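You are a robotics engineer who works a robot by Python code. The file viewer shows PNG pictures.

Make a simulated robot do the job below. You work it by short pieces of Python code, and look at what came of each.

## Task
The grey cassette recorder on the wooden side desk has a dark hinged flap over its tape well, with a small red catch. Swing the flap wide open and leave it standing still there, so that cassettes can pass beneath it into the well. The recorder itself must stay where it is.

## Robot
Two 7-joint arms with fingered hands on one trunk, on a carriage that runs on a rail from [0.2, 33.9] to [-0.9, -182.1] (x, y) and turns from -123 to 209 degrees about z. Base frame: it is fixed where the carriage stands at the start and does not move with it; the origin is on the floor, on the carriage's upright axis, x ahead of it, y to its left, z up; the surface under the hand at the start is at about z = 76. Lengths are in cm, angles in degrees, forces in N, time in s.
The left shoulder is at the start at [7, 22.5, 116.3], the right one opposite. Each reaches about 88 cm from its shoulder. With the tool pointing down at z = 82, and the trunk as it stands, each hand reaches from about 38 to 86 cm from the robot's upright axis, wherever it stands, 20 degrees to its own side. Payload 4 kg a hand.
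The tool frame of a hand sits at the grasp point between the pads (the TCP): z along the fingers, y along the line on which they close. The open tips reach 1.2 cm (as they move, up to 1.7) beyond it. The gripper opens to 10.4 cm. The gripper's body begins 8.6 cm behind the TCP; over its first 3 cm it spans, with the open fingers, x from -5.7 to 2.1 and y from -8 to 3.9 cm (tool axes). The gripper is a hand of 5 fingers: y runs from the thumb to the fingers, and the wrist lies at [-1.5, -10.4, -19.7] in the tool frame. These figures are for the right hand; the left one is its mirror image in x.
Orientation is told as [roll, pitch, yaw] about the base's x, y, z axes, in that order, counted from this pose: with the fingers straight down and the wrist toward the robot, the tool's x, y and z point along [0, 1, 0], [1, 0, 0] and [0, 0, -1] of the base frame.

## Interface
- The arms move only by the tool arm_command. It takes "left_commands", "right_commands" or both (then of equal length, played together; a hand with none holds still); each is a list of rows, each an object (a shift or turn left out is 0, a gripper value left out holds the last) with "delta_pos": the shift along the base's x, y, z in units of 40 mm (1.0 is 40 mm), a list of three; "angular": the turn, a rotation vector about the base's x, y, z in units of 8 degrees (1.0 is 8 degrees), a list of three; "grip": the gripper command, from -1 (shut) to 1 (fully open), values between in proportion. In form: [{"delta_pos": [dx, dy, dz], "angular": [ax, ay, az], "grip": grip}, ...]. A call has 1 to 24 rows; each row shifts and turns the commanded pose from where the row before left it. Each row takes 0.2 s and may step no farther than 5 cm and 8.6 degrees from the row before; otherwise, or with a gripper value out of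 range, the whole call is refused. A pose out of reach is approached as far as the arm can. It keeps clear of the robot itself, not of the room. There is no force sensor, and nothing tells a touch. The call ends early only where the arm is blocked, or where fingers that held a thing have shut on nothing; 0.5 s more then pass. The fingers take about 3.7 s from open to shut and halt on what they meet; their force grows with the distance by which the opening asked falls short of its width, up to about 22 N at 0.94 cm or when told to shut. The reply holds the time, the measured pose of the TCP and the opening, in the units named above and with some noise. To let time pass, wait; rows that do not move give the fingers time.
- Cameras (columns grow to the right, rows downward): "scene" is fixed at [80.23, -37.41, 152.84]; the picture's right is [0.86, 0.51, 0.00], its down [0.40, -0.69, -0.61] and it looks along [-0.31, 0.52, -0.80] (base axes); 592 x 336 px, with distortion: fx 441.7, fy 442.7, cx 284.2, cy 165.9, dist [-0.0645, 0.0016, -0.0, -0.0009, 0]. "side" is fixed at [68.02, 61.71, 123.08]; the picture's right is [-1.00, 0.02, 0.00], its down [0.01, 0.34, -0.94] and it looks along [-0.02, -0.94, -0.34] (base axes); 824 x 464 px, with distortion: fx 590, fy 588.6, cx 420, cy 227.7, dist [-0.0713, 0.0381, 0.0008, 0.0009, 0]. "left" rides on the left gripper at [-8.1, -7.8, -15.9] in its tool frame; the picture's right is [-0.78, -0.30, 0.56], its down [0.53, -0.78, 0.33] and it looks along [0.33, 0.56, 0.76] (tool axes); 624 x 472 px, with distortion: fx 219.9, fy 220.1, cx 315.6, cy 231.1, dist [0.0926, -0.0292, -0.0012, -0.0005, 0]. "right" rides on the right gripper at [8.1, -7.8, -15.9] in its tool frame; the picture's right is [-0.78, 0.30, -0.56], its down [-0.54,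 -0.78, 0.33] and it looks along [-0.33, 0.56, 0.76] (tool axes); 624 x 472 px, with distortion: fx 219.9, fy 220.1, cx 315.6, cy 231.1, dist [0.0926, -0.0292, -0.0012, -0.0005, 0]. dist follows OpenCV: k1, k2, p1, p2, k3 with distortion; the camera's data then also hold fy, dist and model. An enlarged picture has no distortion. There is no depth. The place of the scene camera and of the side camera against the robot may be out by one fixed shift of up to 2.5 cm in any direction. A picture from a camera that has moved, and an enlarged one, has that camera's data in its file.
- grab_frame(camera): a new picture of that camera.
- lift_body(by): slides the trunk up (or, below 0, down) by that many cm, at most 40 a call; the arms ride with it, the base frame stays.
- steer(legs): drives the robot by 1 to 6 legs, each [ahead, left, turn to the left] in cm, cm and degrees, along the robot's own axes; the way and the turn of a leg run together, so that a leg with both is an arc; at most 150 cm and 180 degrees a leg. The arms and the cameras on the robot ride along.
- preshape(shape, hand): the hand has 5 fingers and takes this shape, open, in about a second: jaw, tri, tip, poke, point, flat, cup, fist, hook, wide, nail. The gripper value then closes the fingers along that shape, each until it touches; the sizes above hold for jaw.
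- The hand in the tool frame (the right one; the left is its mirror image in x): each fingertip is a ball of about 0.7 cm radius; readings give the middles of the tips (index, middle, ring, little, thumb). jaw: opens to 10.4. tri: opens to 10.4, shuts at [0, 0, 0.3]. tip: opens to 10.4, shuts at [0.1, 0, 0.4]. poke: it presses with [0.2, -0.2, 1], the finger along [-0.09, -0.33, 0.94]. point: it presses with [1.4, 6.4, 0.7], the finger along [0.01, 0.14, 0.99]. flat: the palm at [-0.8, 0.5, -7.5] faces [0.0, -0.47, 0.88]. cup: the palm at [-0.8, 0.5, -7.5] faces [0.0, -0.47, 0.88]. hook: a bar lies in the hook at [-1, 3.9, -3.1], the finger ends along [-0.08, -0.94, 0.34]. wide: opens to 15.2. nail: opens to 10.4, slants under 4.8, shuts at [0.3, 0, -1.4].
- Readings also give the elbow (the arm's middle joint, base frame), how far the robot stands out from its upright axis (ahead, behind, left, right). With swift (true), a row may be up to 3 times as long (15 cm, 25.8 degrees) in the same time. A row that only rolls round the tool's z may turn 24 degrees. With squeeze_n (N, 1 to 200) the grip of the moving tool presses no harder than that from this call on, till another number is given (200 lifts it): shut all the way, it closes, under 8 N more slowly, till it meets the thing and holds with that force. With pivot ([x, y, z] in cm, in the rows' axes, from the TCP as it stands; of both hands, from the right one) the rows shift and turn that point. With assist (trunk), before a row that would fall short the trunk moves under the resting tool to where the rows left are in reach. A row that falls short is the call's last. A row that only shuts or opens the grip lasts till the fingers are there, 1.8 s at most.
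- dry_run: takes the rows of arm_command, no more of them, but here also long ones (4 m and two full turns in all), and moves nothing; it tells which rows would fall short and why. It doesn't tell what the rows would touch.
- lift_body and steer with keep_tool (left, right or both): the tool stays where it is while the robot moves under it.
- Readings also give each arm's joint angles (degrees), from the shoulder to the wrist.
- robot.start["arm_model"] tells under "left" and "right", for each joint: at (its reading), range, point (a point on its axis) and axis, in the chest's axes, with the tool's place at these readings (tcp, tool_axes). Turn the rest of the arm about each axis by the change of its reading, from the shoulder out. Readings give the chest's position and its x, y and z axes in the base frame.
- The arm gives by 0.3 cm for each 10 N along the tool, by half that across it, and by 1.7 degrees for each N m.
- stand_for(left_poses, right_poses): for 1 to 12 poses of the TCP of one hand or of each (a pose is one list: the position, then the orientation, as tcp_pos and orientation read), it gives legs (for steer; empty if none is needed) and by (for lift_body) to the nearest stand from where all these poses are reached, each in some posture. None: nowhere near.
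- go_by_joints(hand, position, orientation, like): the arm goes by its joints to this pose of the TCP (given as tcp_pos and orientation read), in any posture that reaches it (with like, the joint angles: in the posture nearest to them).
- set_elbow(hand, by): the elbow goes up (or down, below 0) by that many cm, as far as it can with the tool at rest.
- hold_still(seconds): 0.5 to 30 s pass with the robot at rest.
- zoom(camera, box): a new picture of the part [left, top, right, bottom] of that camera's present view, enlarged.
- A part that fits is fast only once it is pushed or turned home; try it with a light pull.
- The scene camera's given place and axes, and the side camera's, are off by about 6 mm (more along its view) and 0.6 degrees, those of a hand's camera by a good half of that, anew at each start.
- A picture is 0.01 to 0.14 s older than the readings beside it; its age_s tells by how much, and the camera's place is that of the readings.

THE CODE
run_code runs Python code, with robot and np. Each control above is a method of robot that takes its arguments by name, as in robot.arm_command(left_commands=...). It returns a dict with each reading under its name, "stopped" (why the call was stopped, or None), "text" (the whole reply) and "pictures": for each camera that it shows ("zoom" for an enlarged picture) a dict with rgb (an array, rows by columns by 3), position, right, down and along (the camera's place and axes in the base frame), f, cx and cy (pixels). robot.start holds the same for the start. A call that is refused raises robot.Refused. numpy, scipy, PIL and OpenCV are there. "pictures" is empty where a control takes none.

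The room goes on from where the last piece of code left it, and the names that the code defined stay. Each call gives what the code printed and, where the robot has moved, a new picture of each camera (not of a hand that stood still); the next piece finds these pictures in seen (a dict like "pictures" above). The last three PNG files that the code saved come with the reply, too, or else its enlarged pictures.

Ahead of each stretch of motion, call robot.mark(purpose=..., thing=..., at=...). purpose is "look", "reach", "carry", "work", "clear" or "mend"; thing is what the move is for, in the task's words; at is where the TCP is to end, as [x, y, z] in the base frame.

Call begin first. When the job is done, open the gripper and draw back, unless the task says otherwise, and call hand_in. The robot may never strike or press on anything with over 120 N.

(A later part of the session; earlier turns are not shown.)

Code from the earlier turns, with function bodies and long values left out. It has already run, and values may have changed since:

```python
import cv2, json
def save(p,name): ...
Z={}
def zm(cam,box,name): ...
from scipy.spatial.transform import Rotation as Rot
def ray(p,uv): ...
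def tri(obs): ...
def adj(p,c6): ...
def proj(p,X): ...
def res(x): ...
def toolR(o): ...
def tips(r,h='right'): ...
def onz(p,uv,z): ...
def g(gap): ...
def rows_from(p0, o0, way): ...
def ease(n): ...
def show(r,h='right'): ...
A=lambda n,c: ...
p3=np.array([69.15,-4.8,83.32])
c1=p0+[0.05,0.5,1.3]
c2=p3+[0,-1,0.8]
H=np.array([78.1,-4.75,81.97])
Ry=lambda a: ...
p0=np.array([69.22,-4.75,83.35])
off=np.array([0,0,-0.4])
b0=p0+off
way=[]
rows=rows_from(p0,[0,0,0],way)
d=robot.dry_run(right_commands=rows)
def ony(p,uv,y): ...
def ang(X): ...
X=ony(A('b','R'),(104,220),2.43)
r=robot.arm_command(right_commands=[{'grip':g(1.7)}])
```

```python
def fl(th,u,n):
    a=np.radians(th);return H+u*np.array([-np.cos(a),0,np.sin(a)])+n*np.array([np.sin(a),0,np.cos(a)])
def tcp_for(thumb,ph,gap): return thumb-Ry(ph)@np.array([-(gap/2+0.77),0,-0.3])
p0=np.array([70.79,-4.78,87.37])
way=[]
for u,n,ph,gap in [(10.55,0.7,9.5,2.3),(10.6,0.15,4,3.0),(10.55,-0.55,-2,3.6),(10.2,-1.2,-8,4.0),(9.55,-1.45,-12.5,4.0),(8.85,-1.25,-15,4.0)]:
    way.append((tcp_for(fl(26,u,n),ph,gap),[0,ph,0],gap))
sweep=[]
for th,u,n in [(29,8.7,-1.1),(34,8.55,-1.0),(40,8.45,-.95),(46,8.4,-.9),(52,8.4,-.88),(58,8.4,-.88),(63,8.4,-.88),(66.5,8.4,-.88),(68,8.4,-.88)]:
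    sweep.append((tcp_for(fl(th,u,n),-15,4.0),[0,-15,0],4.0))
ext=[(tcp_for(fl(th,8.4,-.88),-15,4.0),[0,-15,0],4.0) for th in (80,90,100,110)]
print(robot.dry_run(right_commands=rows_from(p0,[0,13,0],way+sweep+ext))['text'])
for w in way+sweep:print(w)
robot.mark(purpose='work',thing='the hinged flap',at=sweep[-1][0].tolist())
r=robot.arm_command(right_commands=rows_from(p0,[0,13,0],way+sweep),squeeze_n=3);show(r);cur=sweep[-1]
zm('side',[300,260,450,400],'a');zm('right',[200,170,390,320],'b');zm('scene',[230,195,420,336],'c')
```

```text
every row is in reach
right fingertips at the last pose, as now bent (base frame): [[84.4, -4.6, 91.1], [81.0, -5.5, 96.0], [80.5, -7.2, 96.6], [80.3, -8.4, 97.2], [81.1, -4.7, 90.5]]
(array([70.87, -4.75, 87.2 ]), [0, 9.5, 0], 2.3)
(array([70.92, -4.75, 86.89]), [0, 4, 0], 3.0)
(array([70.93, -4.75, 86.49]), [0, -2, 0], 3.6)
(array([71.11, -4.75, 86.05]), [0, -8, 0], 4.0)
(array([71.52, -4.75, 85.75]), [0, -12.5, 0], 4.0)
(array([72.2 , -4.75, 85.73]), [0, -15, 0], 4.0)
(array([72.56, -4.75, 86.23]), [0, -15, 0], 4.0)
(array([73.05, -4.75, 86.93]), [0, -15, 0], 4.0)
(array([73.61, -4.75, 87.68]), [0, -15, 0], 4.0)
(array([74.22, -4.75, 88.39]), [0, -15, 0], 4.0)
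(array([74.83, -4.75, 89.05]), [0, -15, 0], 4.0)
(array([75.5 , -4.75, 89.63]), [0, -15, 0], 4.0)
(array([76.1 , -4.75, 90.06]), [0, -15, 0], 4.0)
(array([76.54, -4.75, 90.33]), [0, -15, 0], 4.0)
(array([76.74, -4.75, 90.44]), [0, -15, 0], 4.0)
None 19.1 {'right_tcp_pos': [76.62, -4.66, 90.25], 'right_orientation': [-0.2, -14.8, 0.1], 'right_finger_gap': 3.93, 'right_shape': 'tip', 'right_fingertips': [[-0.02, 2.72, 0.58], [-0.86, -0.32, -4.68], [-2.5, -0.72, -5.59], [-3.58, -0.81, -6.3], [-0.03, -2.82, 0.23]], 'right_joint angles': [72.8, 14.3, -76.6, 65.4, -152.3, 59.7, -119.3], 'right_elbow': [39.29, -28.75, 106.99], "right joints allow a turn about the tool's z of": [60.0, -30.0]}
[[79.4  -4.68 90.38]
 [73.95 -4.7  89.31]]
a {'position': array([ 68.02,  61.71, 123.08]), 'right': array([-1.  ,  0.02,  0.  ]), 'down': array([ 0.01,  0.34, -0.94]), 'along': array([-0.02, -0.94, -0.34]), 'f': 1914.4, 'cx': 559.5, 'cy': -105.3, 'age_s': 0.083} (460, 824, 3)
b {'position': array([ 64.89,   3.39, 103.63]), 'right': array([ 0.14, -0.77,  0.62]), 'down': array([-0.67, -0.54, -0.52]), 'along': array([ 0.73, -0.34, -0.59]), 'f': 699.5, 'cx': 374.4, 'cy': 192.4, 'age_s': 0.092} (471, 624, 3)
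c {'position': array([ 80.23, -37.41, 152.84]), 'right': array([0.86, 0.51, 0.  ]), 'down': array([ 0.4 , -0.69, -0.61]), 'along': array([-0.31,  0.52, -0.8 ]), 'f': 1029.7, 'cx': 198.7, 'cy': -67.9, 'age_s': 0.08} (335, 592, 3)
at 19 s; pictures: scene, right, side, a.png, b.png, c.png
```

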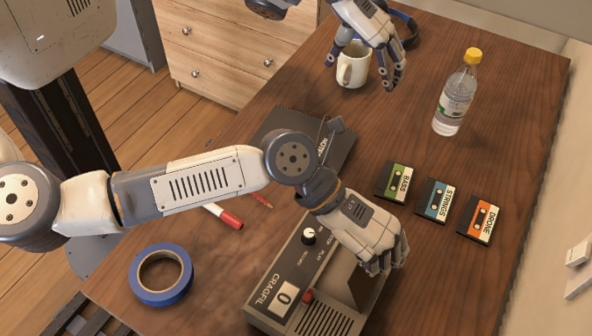

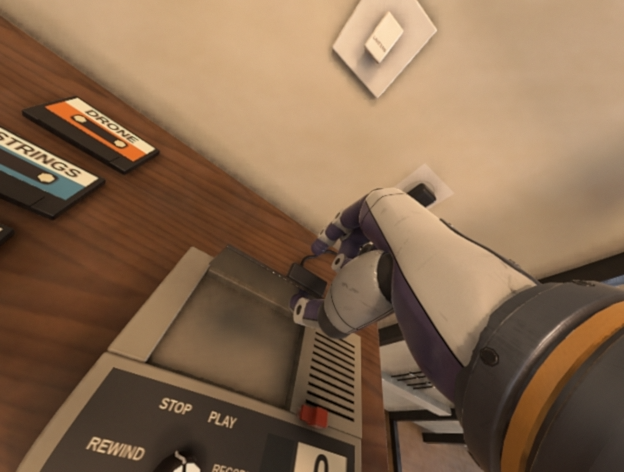

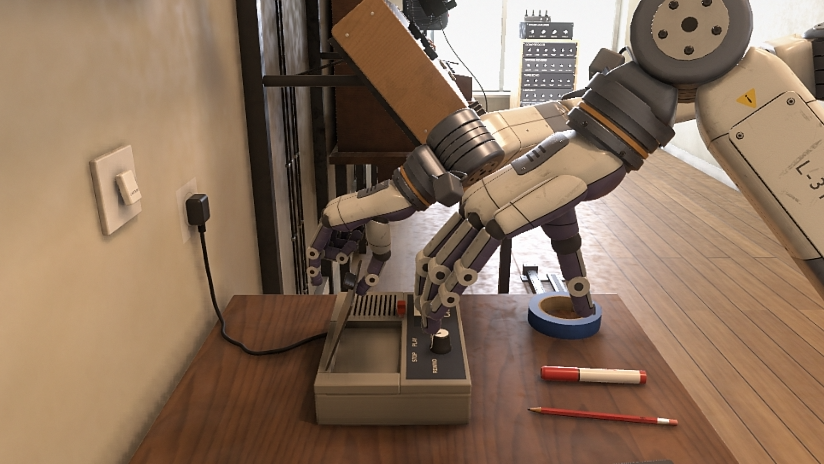

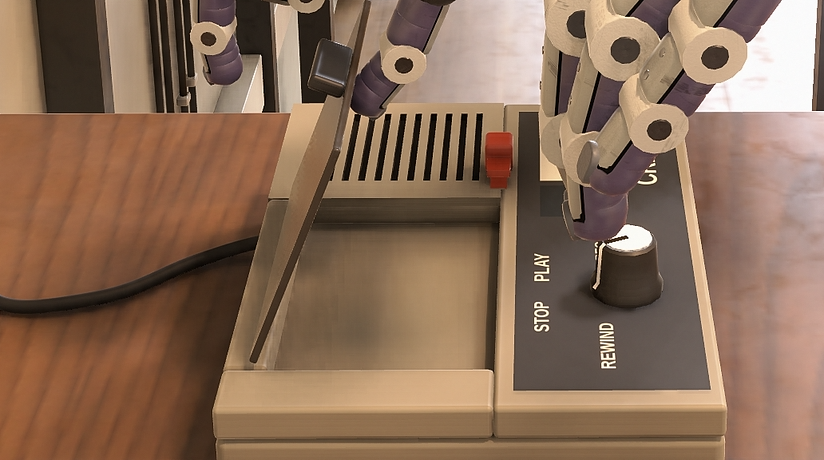

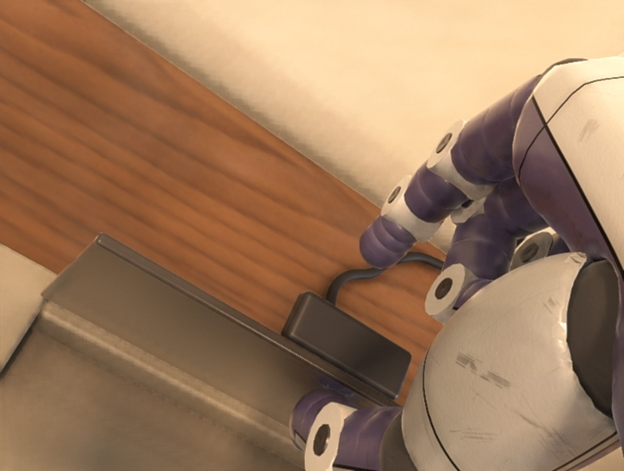

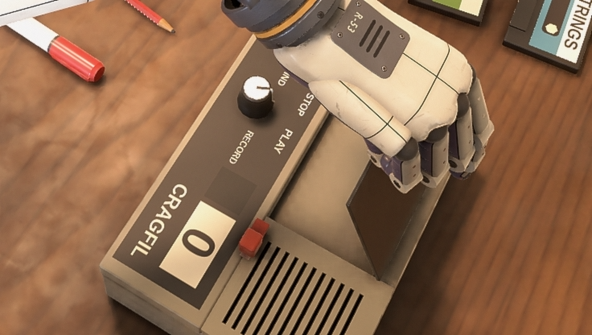

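```python
a=ony(A('a','D'),(335,150),2.43);b=ony(A('a','D'),(253,362),2.4);print(a,b,np.degrees(np.arctan2(a[2]-b[2],b[0]-a[0])),np.linalg.norm(a-b))
BOX=[305,365,480,435]
def gray(p): return cv2.GaussianBlur(cv2.cvtColor(np.asarray(p['rgb']).astype('uint8'),cv2.COLOR_RGB2GRAY).astype('float32'),(0,0),1.2)
ref=Z['sd']
def rec_shift():
    p=robot.zoom(camera='side',box=[300,280,480,430])['pictures']['zoom'];out=[]
    for (x0,y0,x1,y1) in [(520,235,670,360),(170,295,300,445)]:
        Wm=np.eye(2,3,dtype='float32')
        _,Wm=cv2.findTransformECC(gray(ref)[y0:y1,x0:x1],gray(p)[y0:y1,x0:x1],Wm,cv2.MOTION_TRANSLATION,(3,100,1e-6),None,1)
        out.append(-Wm[:,2]*68/p['f'])
    return np.array(out).ravel()
print(rec_shift())
def go(ths):
    global cur,r
    w=[(tcp_for(fl(th,8.35,-.88),-15,4.0),[0,-15,0],None) for th in ths]
    robot.mark(purpose='work',thing='the hinged flap',at=w[-1][0].tolist())
    r=robot.arm_command(right_commands=rows_from(cur[0],cur[1],w));cur=w[-1]
    s=rec_shift();print(ths[-1],r['stopped'],r['right_tcp_pos'],cur[0],r['right_orientation'],r['right_fingertips'][4],s);return s
s=go([71,76,80,82])
if np.abs(s).max()<0.05 and r['right_fingertips'][4][1]>-2.9: s=go([86,90])
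zm('side',[280,240,450,400],'a');zm('scene',[230,195,420,336],'c')
```

```text
[74.71  2.43 90.74] [77.96  2.4  82.2 ] 69.22960329437446 9.141459509329904
[-0.  0. -0. -0.]
82 None [78.64, -4.65, 91.22] [78.66 -4.75 91.12] [-0.2, -14.9, 0.1] [-0.01, -2.82, 0.29] [-0. -0. -0. -0.]
90 None [79.71, -4.69, 91.25] [79.82 -4.75 91.33] [-0.2, -14.8, 0.1] [-0.01, -2.82, 0.29] [ 0.   -0.   -0.01 -0.  ]
a {'position': array([ 68.02,  61.71, 123.08]), 'right': array([-1.  ,  0.02,  0.  ]), 'down': array([ 0.01,  0.34, -0.94]), 'along': array([-0.02, -0.94, -0.34]), 'f': 1675.2, 'cx': 569.9, 'cy': -35.2, 'age_s': 0.075} (460, 824, 3)
c {'position': array([ 80.23, -37.41, 152.84]), 'right': array([0.86, 0.51, 0.  ]), 'down': array([ 0.4 , -0.69, -0.61]), 'along': array([-0.31,  0.52, -0.8 ]), 'f': 1029.7, 'cx': 198.7, 'cy': -67.9, 'age_s': 0.072} (335, 592, 3)
at 21 s; pictures: scene, right, side, a.png, c.png
```

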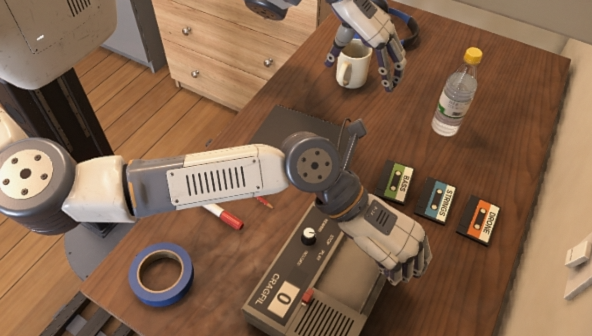

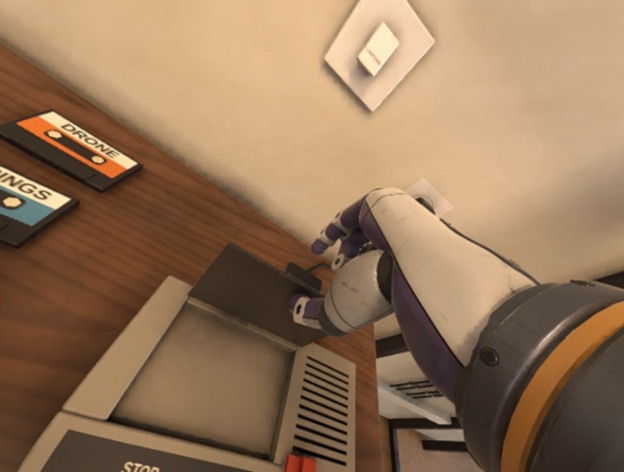

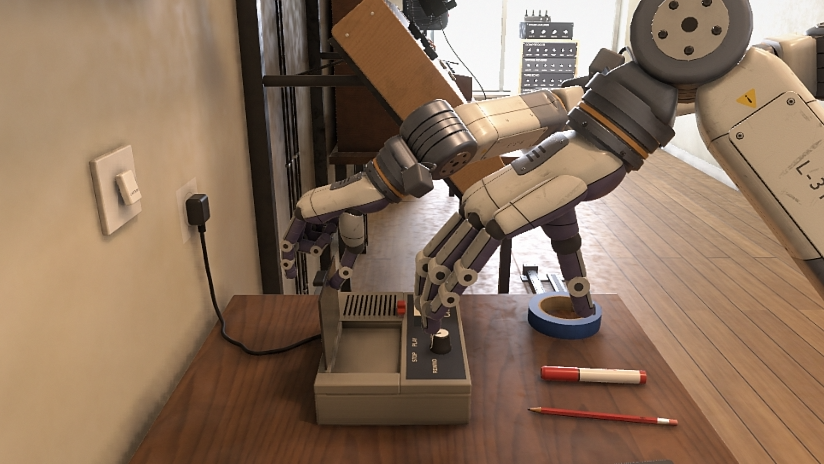

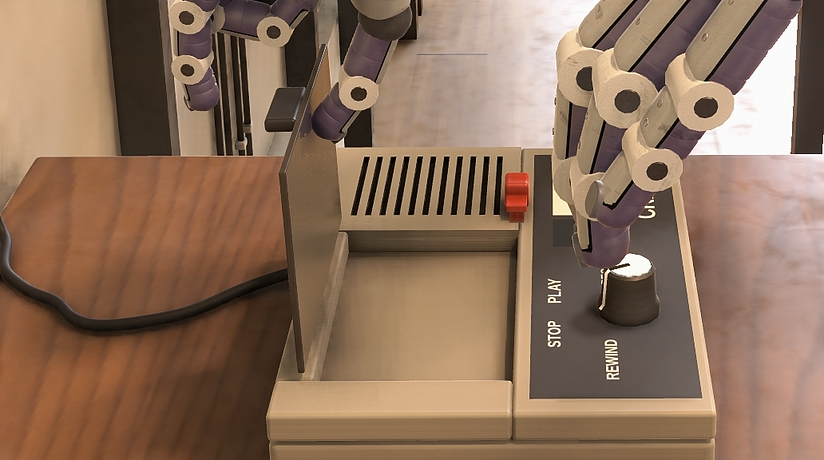

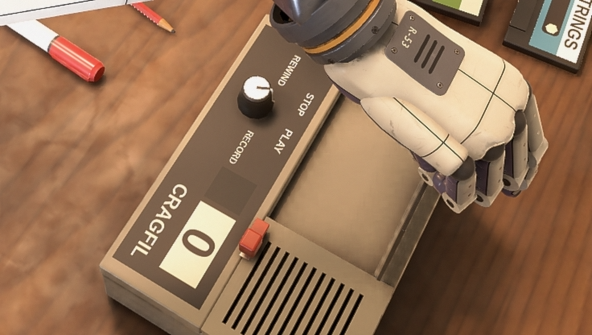

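```python
def fang(n,top,bot):
    a=ony(A(n,'D'),top,2.43);b=ony(A(n,'D'),bot,2.4);return np.degrees(np.arctan2(a[2]-b[2],b[0]-a[0])),np.linalg.norm(a-b)
print(fang('a',(282,173),(301,373)))
s=go([93,95])
if np.abs(s).max()<0.04 and r['right_fingertips'][4][1]>-2.87: s=go([98,100])
zm('side',[280,240,450,400],'a');zm('right',[200,170,390,320],'b')
```

```text
(np.float64(91.80536281684208), np.float64(9.198651518711241))
95 None [80.44, -4.65, 91.31] [80.55 -4.75 91.37] [-0.2, -14.9, 0.1] [0.02, -2.94, 0.31] [ 0.    0.   -0.01 -0.  ]
a {'position': array([ 68.02,  61.71, 123.08]), 'right': array([-1.  ,  0.02,  0.  ]), 'down': array([ 0.01,  0.34, -0.94]), 'along': array([-0.02, -0.94, -0.34]), 'f': 1675.2, 'cx': 569.9, 'cy': -35.2, 'age_s': 0.072} (460, 824, 3)
b {'position': array([ 68.73,   3.53, 104.69]), 'right': array([ 0.14, -0.77,  0.62]), 'down': array([-0.66, -0.54, -0.52]), 'along': array([ 0.73, -0.34, -0.59]), 'f': 699.5, 'cx': 374.4, 'cy': 192.4, 'age_s': 0.081} (471, 624, 3)
at 22 s; pictures: scene, right, side, a.png, b.png
```

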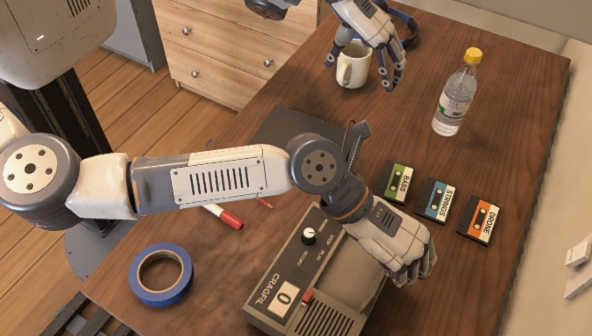

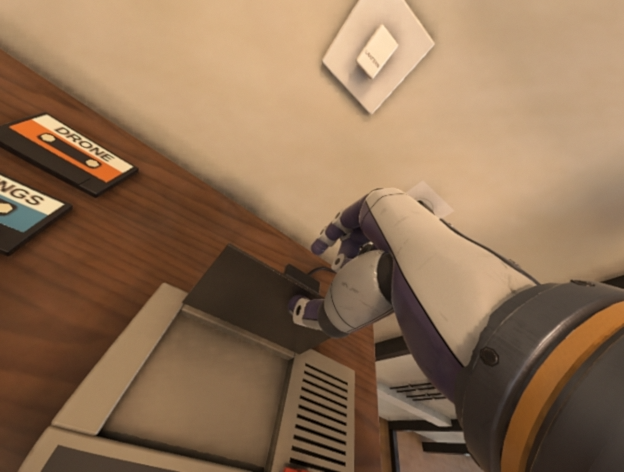

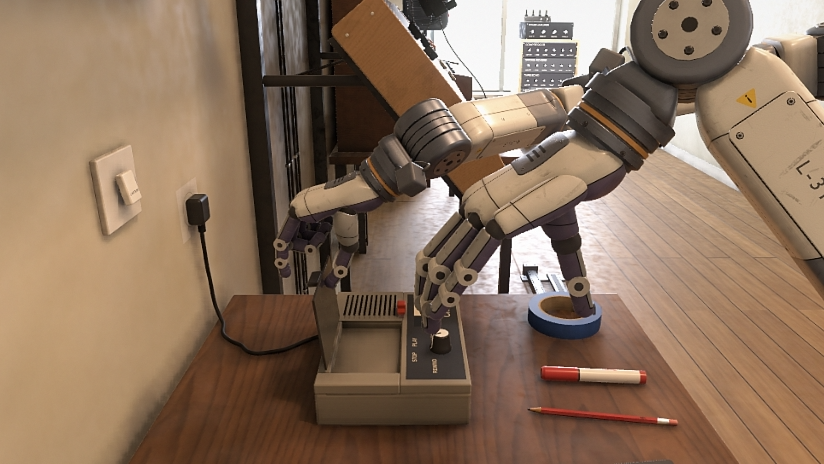

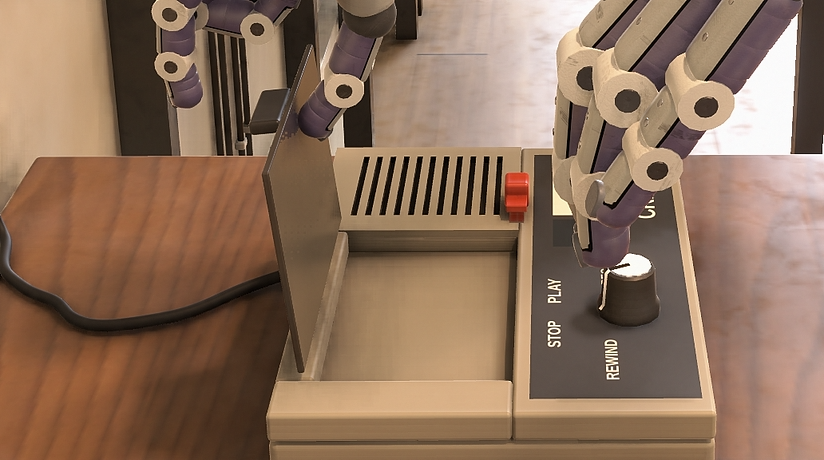

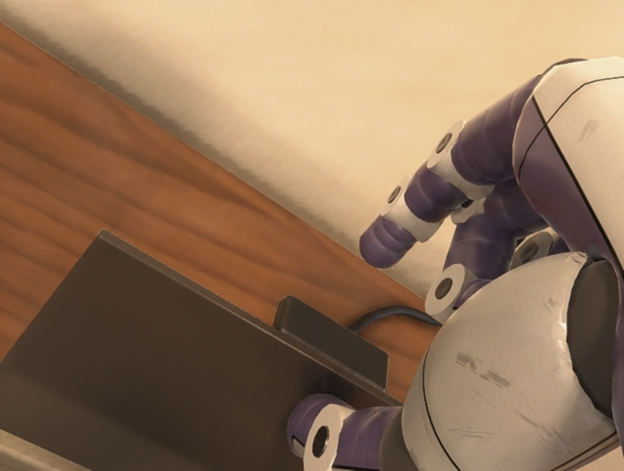

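```python
print(fang('a',(265,173),(301,373)))
p0=cur[0];p3=np.array([63.0,-14.0,103.0]);c1=p0+[-2.2,0,7.0];c2=np.array([73.0,-8.0,101.5])
way=[((1-t)**3*p0+3*t*(1-t)**2*c1+3*t*t*(1-t)*c2+t**3*p3,[0,-15*(1-t),0],10.4) for t in ease(12)]
robot.mark(purpose='clear',thing='the hinged flap',at=p3.tolist())
r=robot.arm_command(right_commands=rows_from(p0,cur[1],way));show(r);print(rec_shift())
zm('side',[280,240,450,400],'a');zm('scene',[230,195,420,336],'c');zm('left',[410,20,624,255],'b')
```

```text
(np.float64(95.92637481081852), np.float64(9.245886487986178))
None 25.0 {'right_tcp_pos': [62.93, -13.86, 103.19], 'right_orientation': [0.1, -0.1, -0.1], 'right_finger_gap': 10.26, 'right_shape': 'tip', 'right_fingertips': [[-0.01, 5.67, 0.31], [-0.86, -0.32, -4.68], [-2.5, -0.72, -5.59], [-3.58, -0.81, -6.3], [0.02, -6.08, 0.15]], 'right_joint angles': [84.4, 36.4, -71.5, 97.8, -124.2, 85.8, -122.8], 'right_elbow': [35.3, -40.77, 114.17], "right joints allow a turn about the tool's z of": [130.0, -40.0]}
[[ 68.6  -13.88 102.89]
 [ 56.85 -13.83 103.03]]
[ 0.  0. -0. -0.]
a {'position': array([ 68.02,  61.71, 123.08]), 'right': array([-1.  ,  0.02,  0.  ]), 'down': array([ 0.01,  0.34, -0.94]), 'along': array([-0.02, -0.94, -0.34]), 'f': 1675.2, 'cx': 569.9, 'cy': -35.2, 'age_s': 0.094} (460, 824, 3)
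c {'position': array([ 80.23, -37.41, 152.84]), 'right': array([0.86, 0.51, 0.  ]), 'down': array([ 0.4 , -0.69, -0.61]), 'along': array([-0.31,  0.52, -0.8 ]), 'f': 1029.7, 'cx': 198.7, 'cy': -67.9, 'age_s': 0.091} (335, 592, 3)
b {'position': array([ 52.7 ,  12.7 , 116.14]), 'right': array([-0.3 , -0.78, -0.56]), 'down': array([-0.78,  0.54, -0.33]), 'along': array([ 0.56,  0.33, -0.76]), 'f': 459.2, 'cx': -82.7, 'cy': 421.9, 'age_s': 0.085} (471, 624, 3)
at 25 s; pictures: scene, right, side, a.png, c.png, b.png
```

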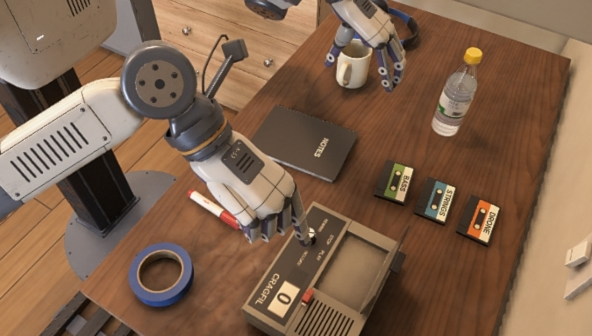

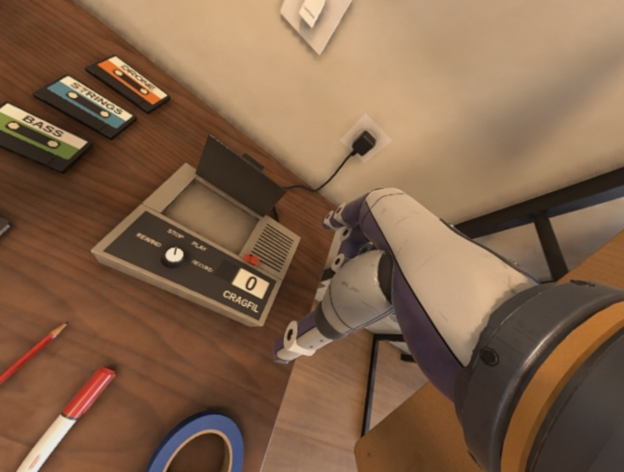

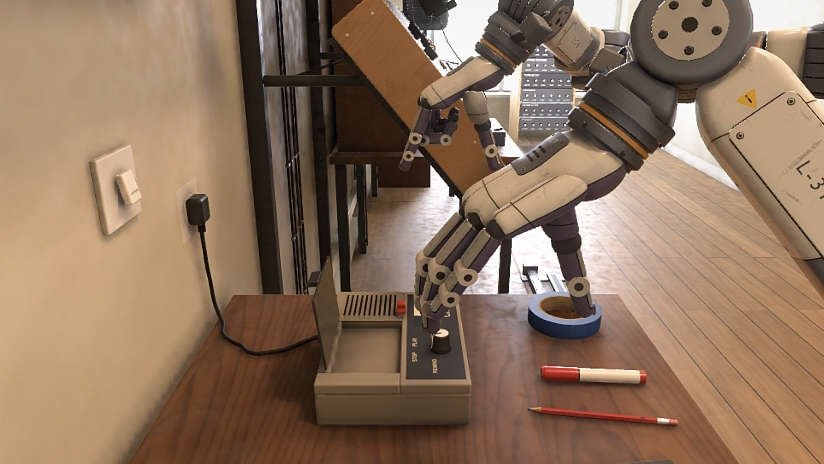

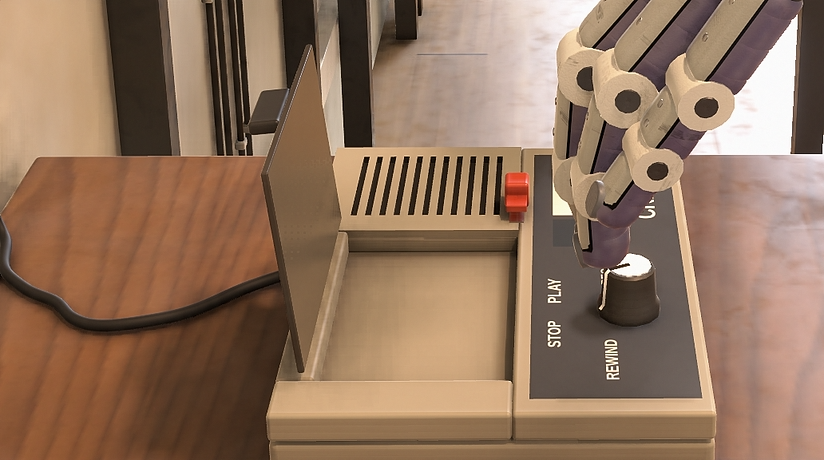

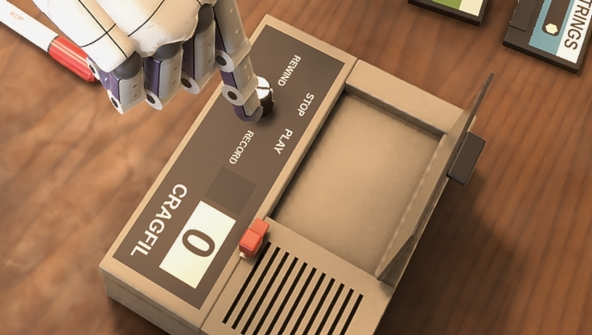

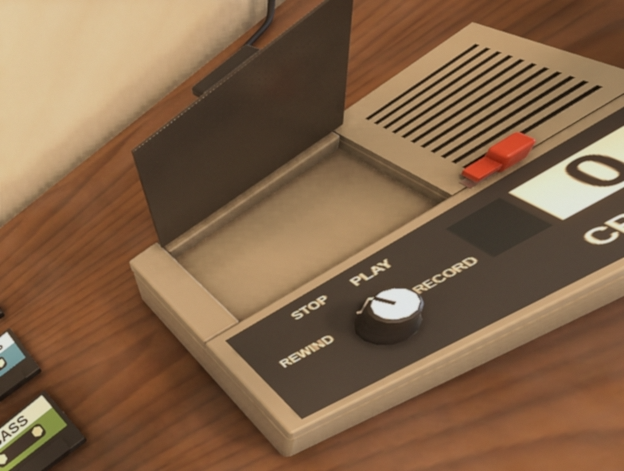

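Request:
hand_in()

```text
Handed in.
```

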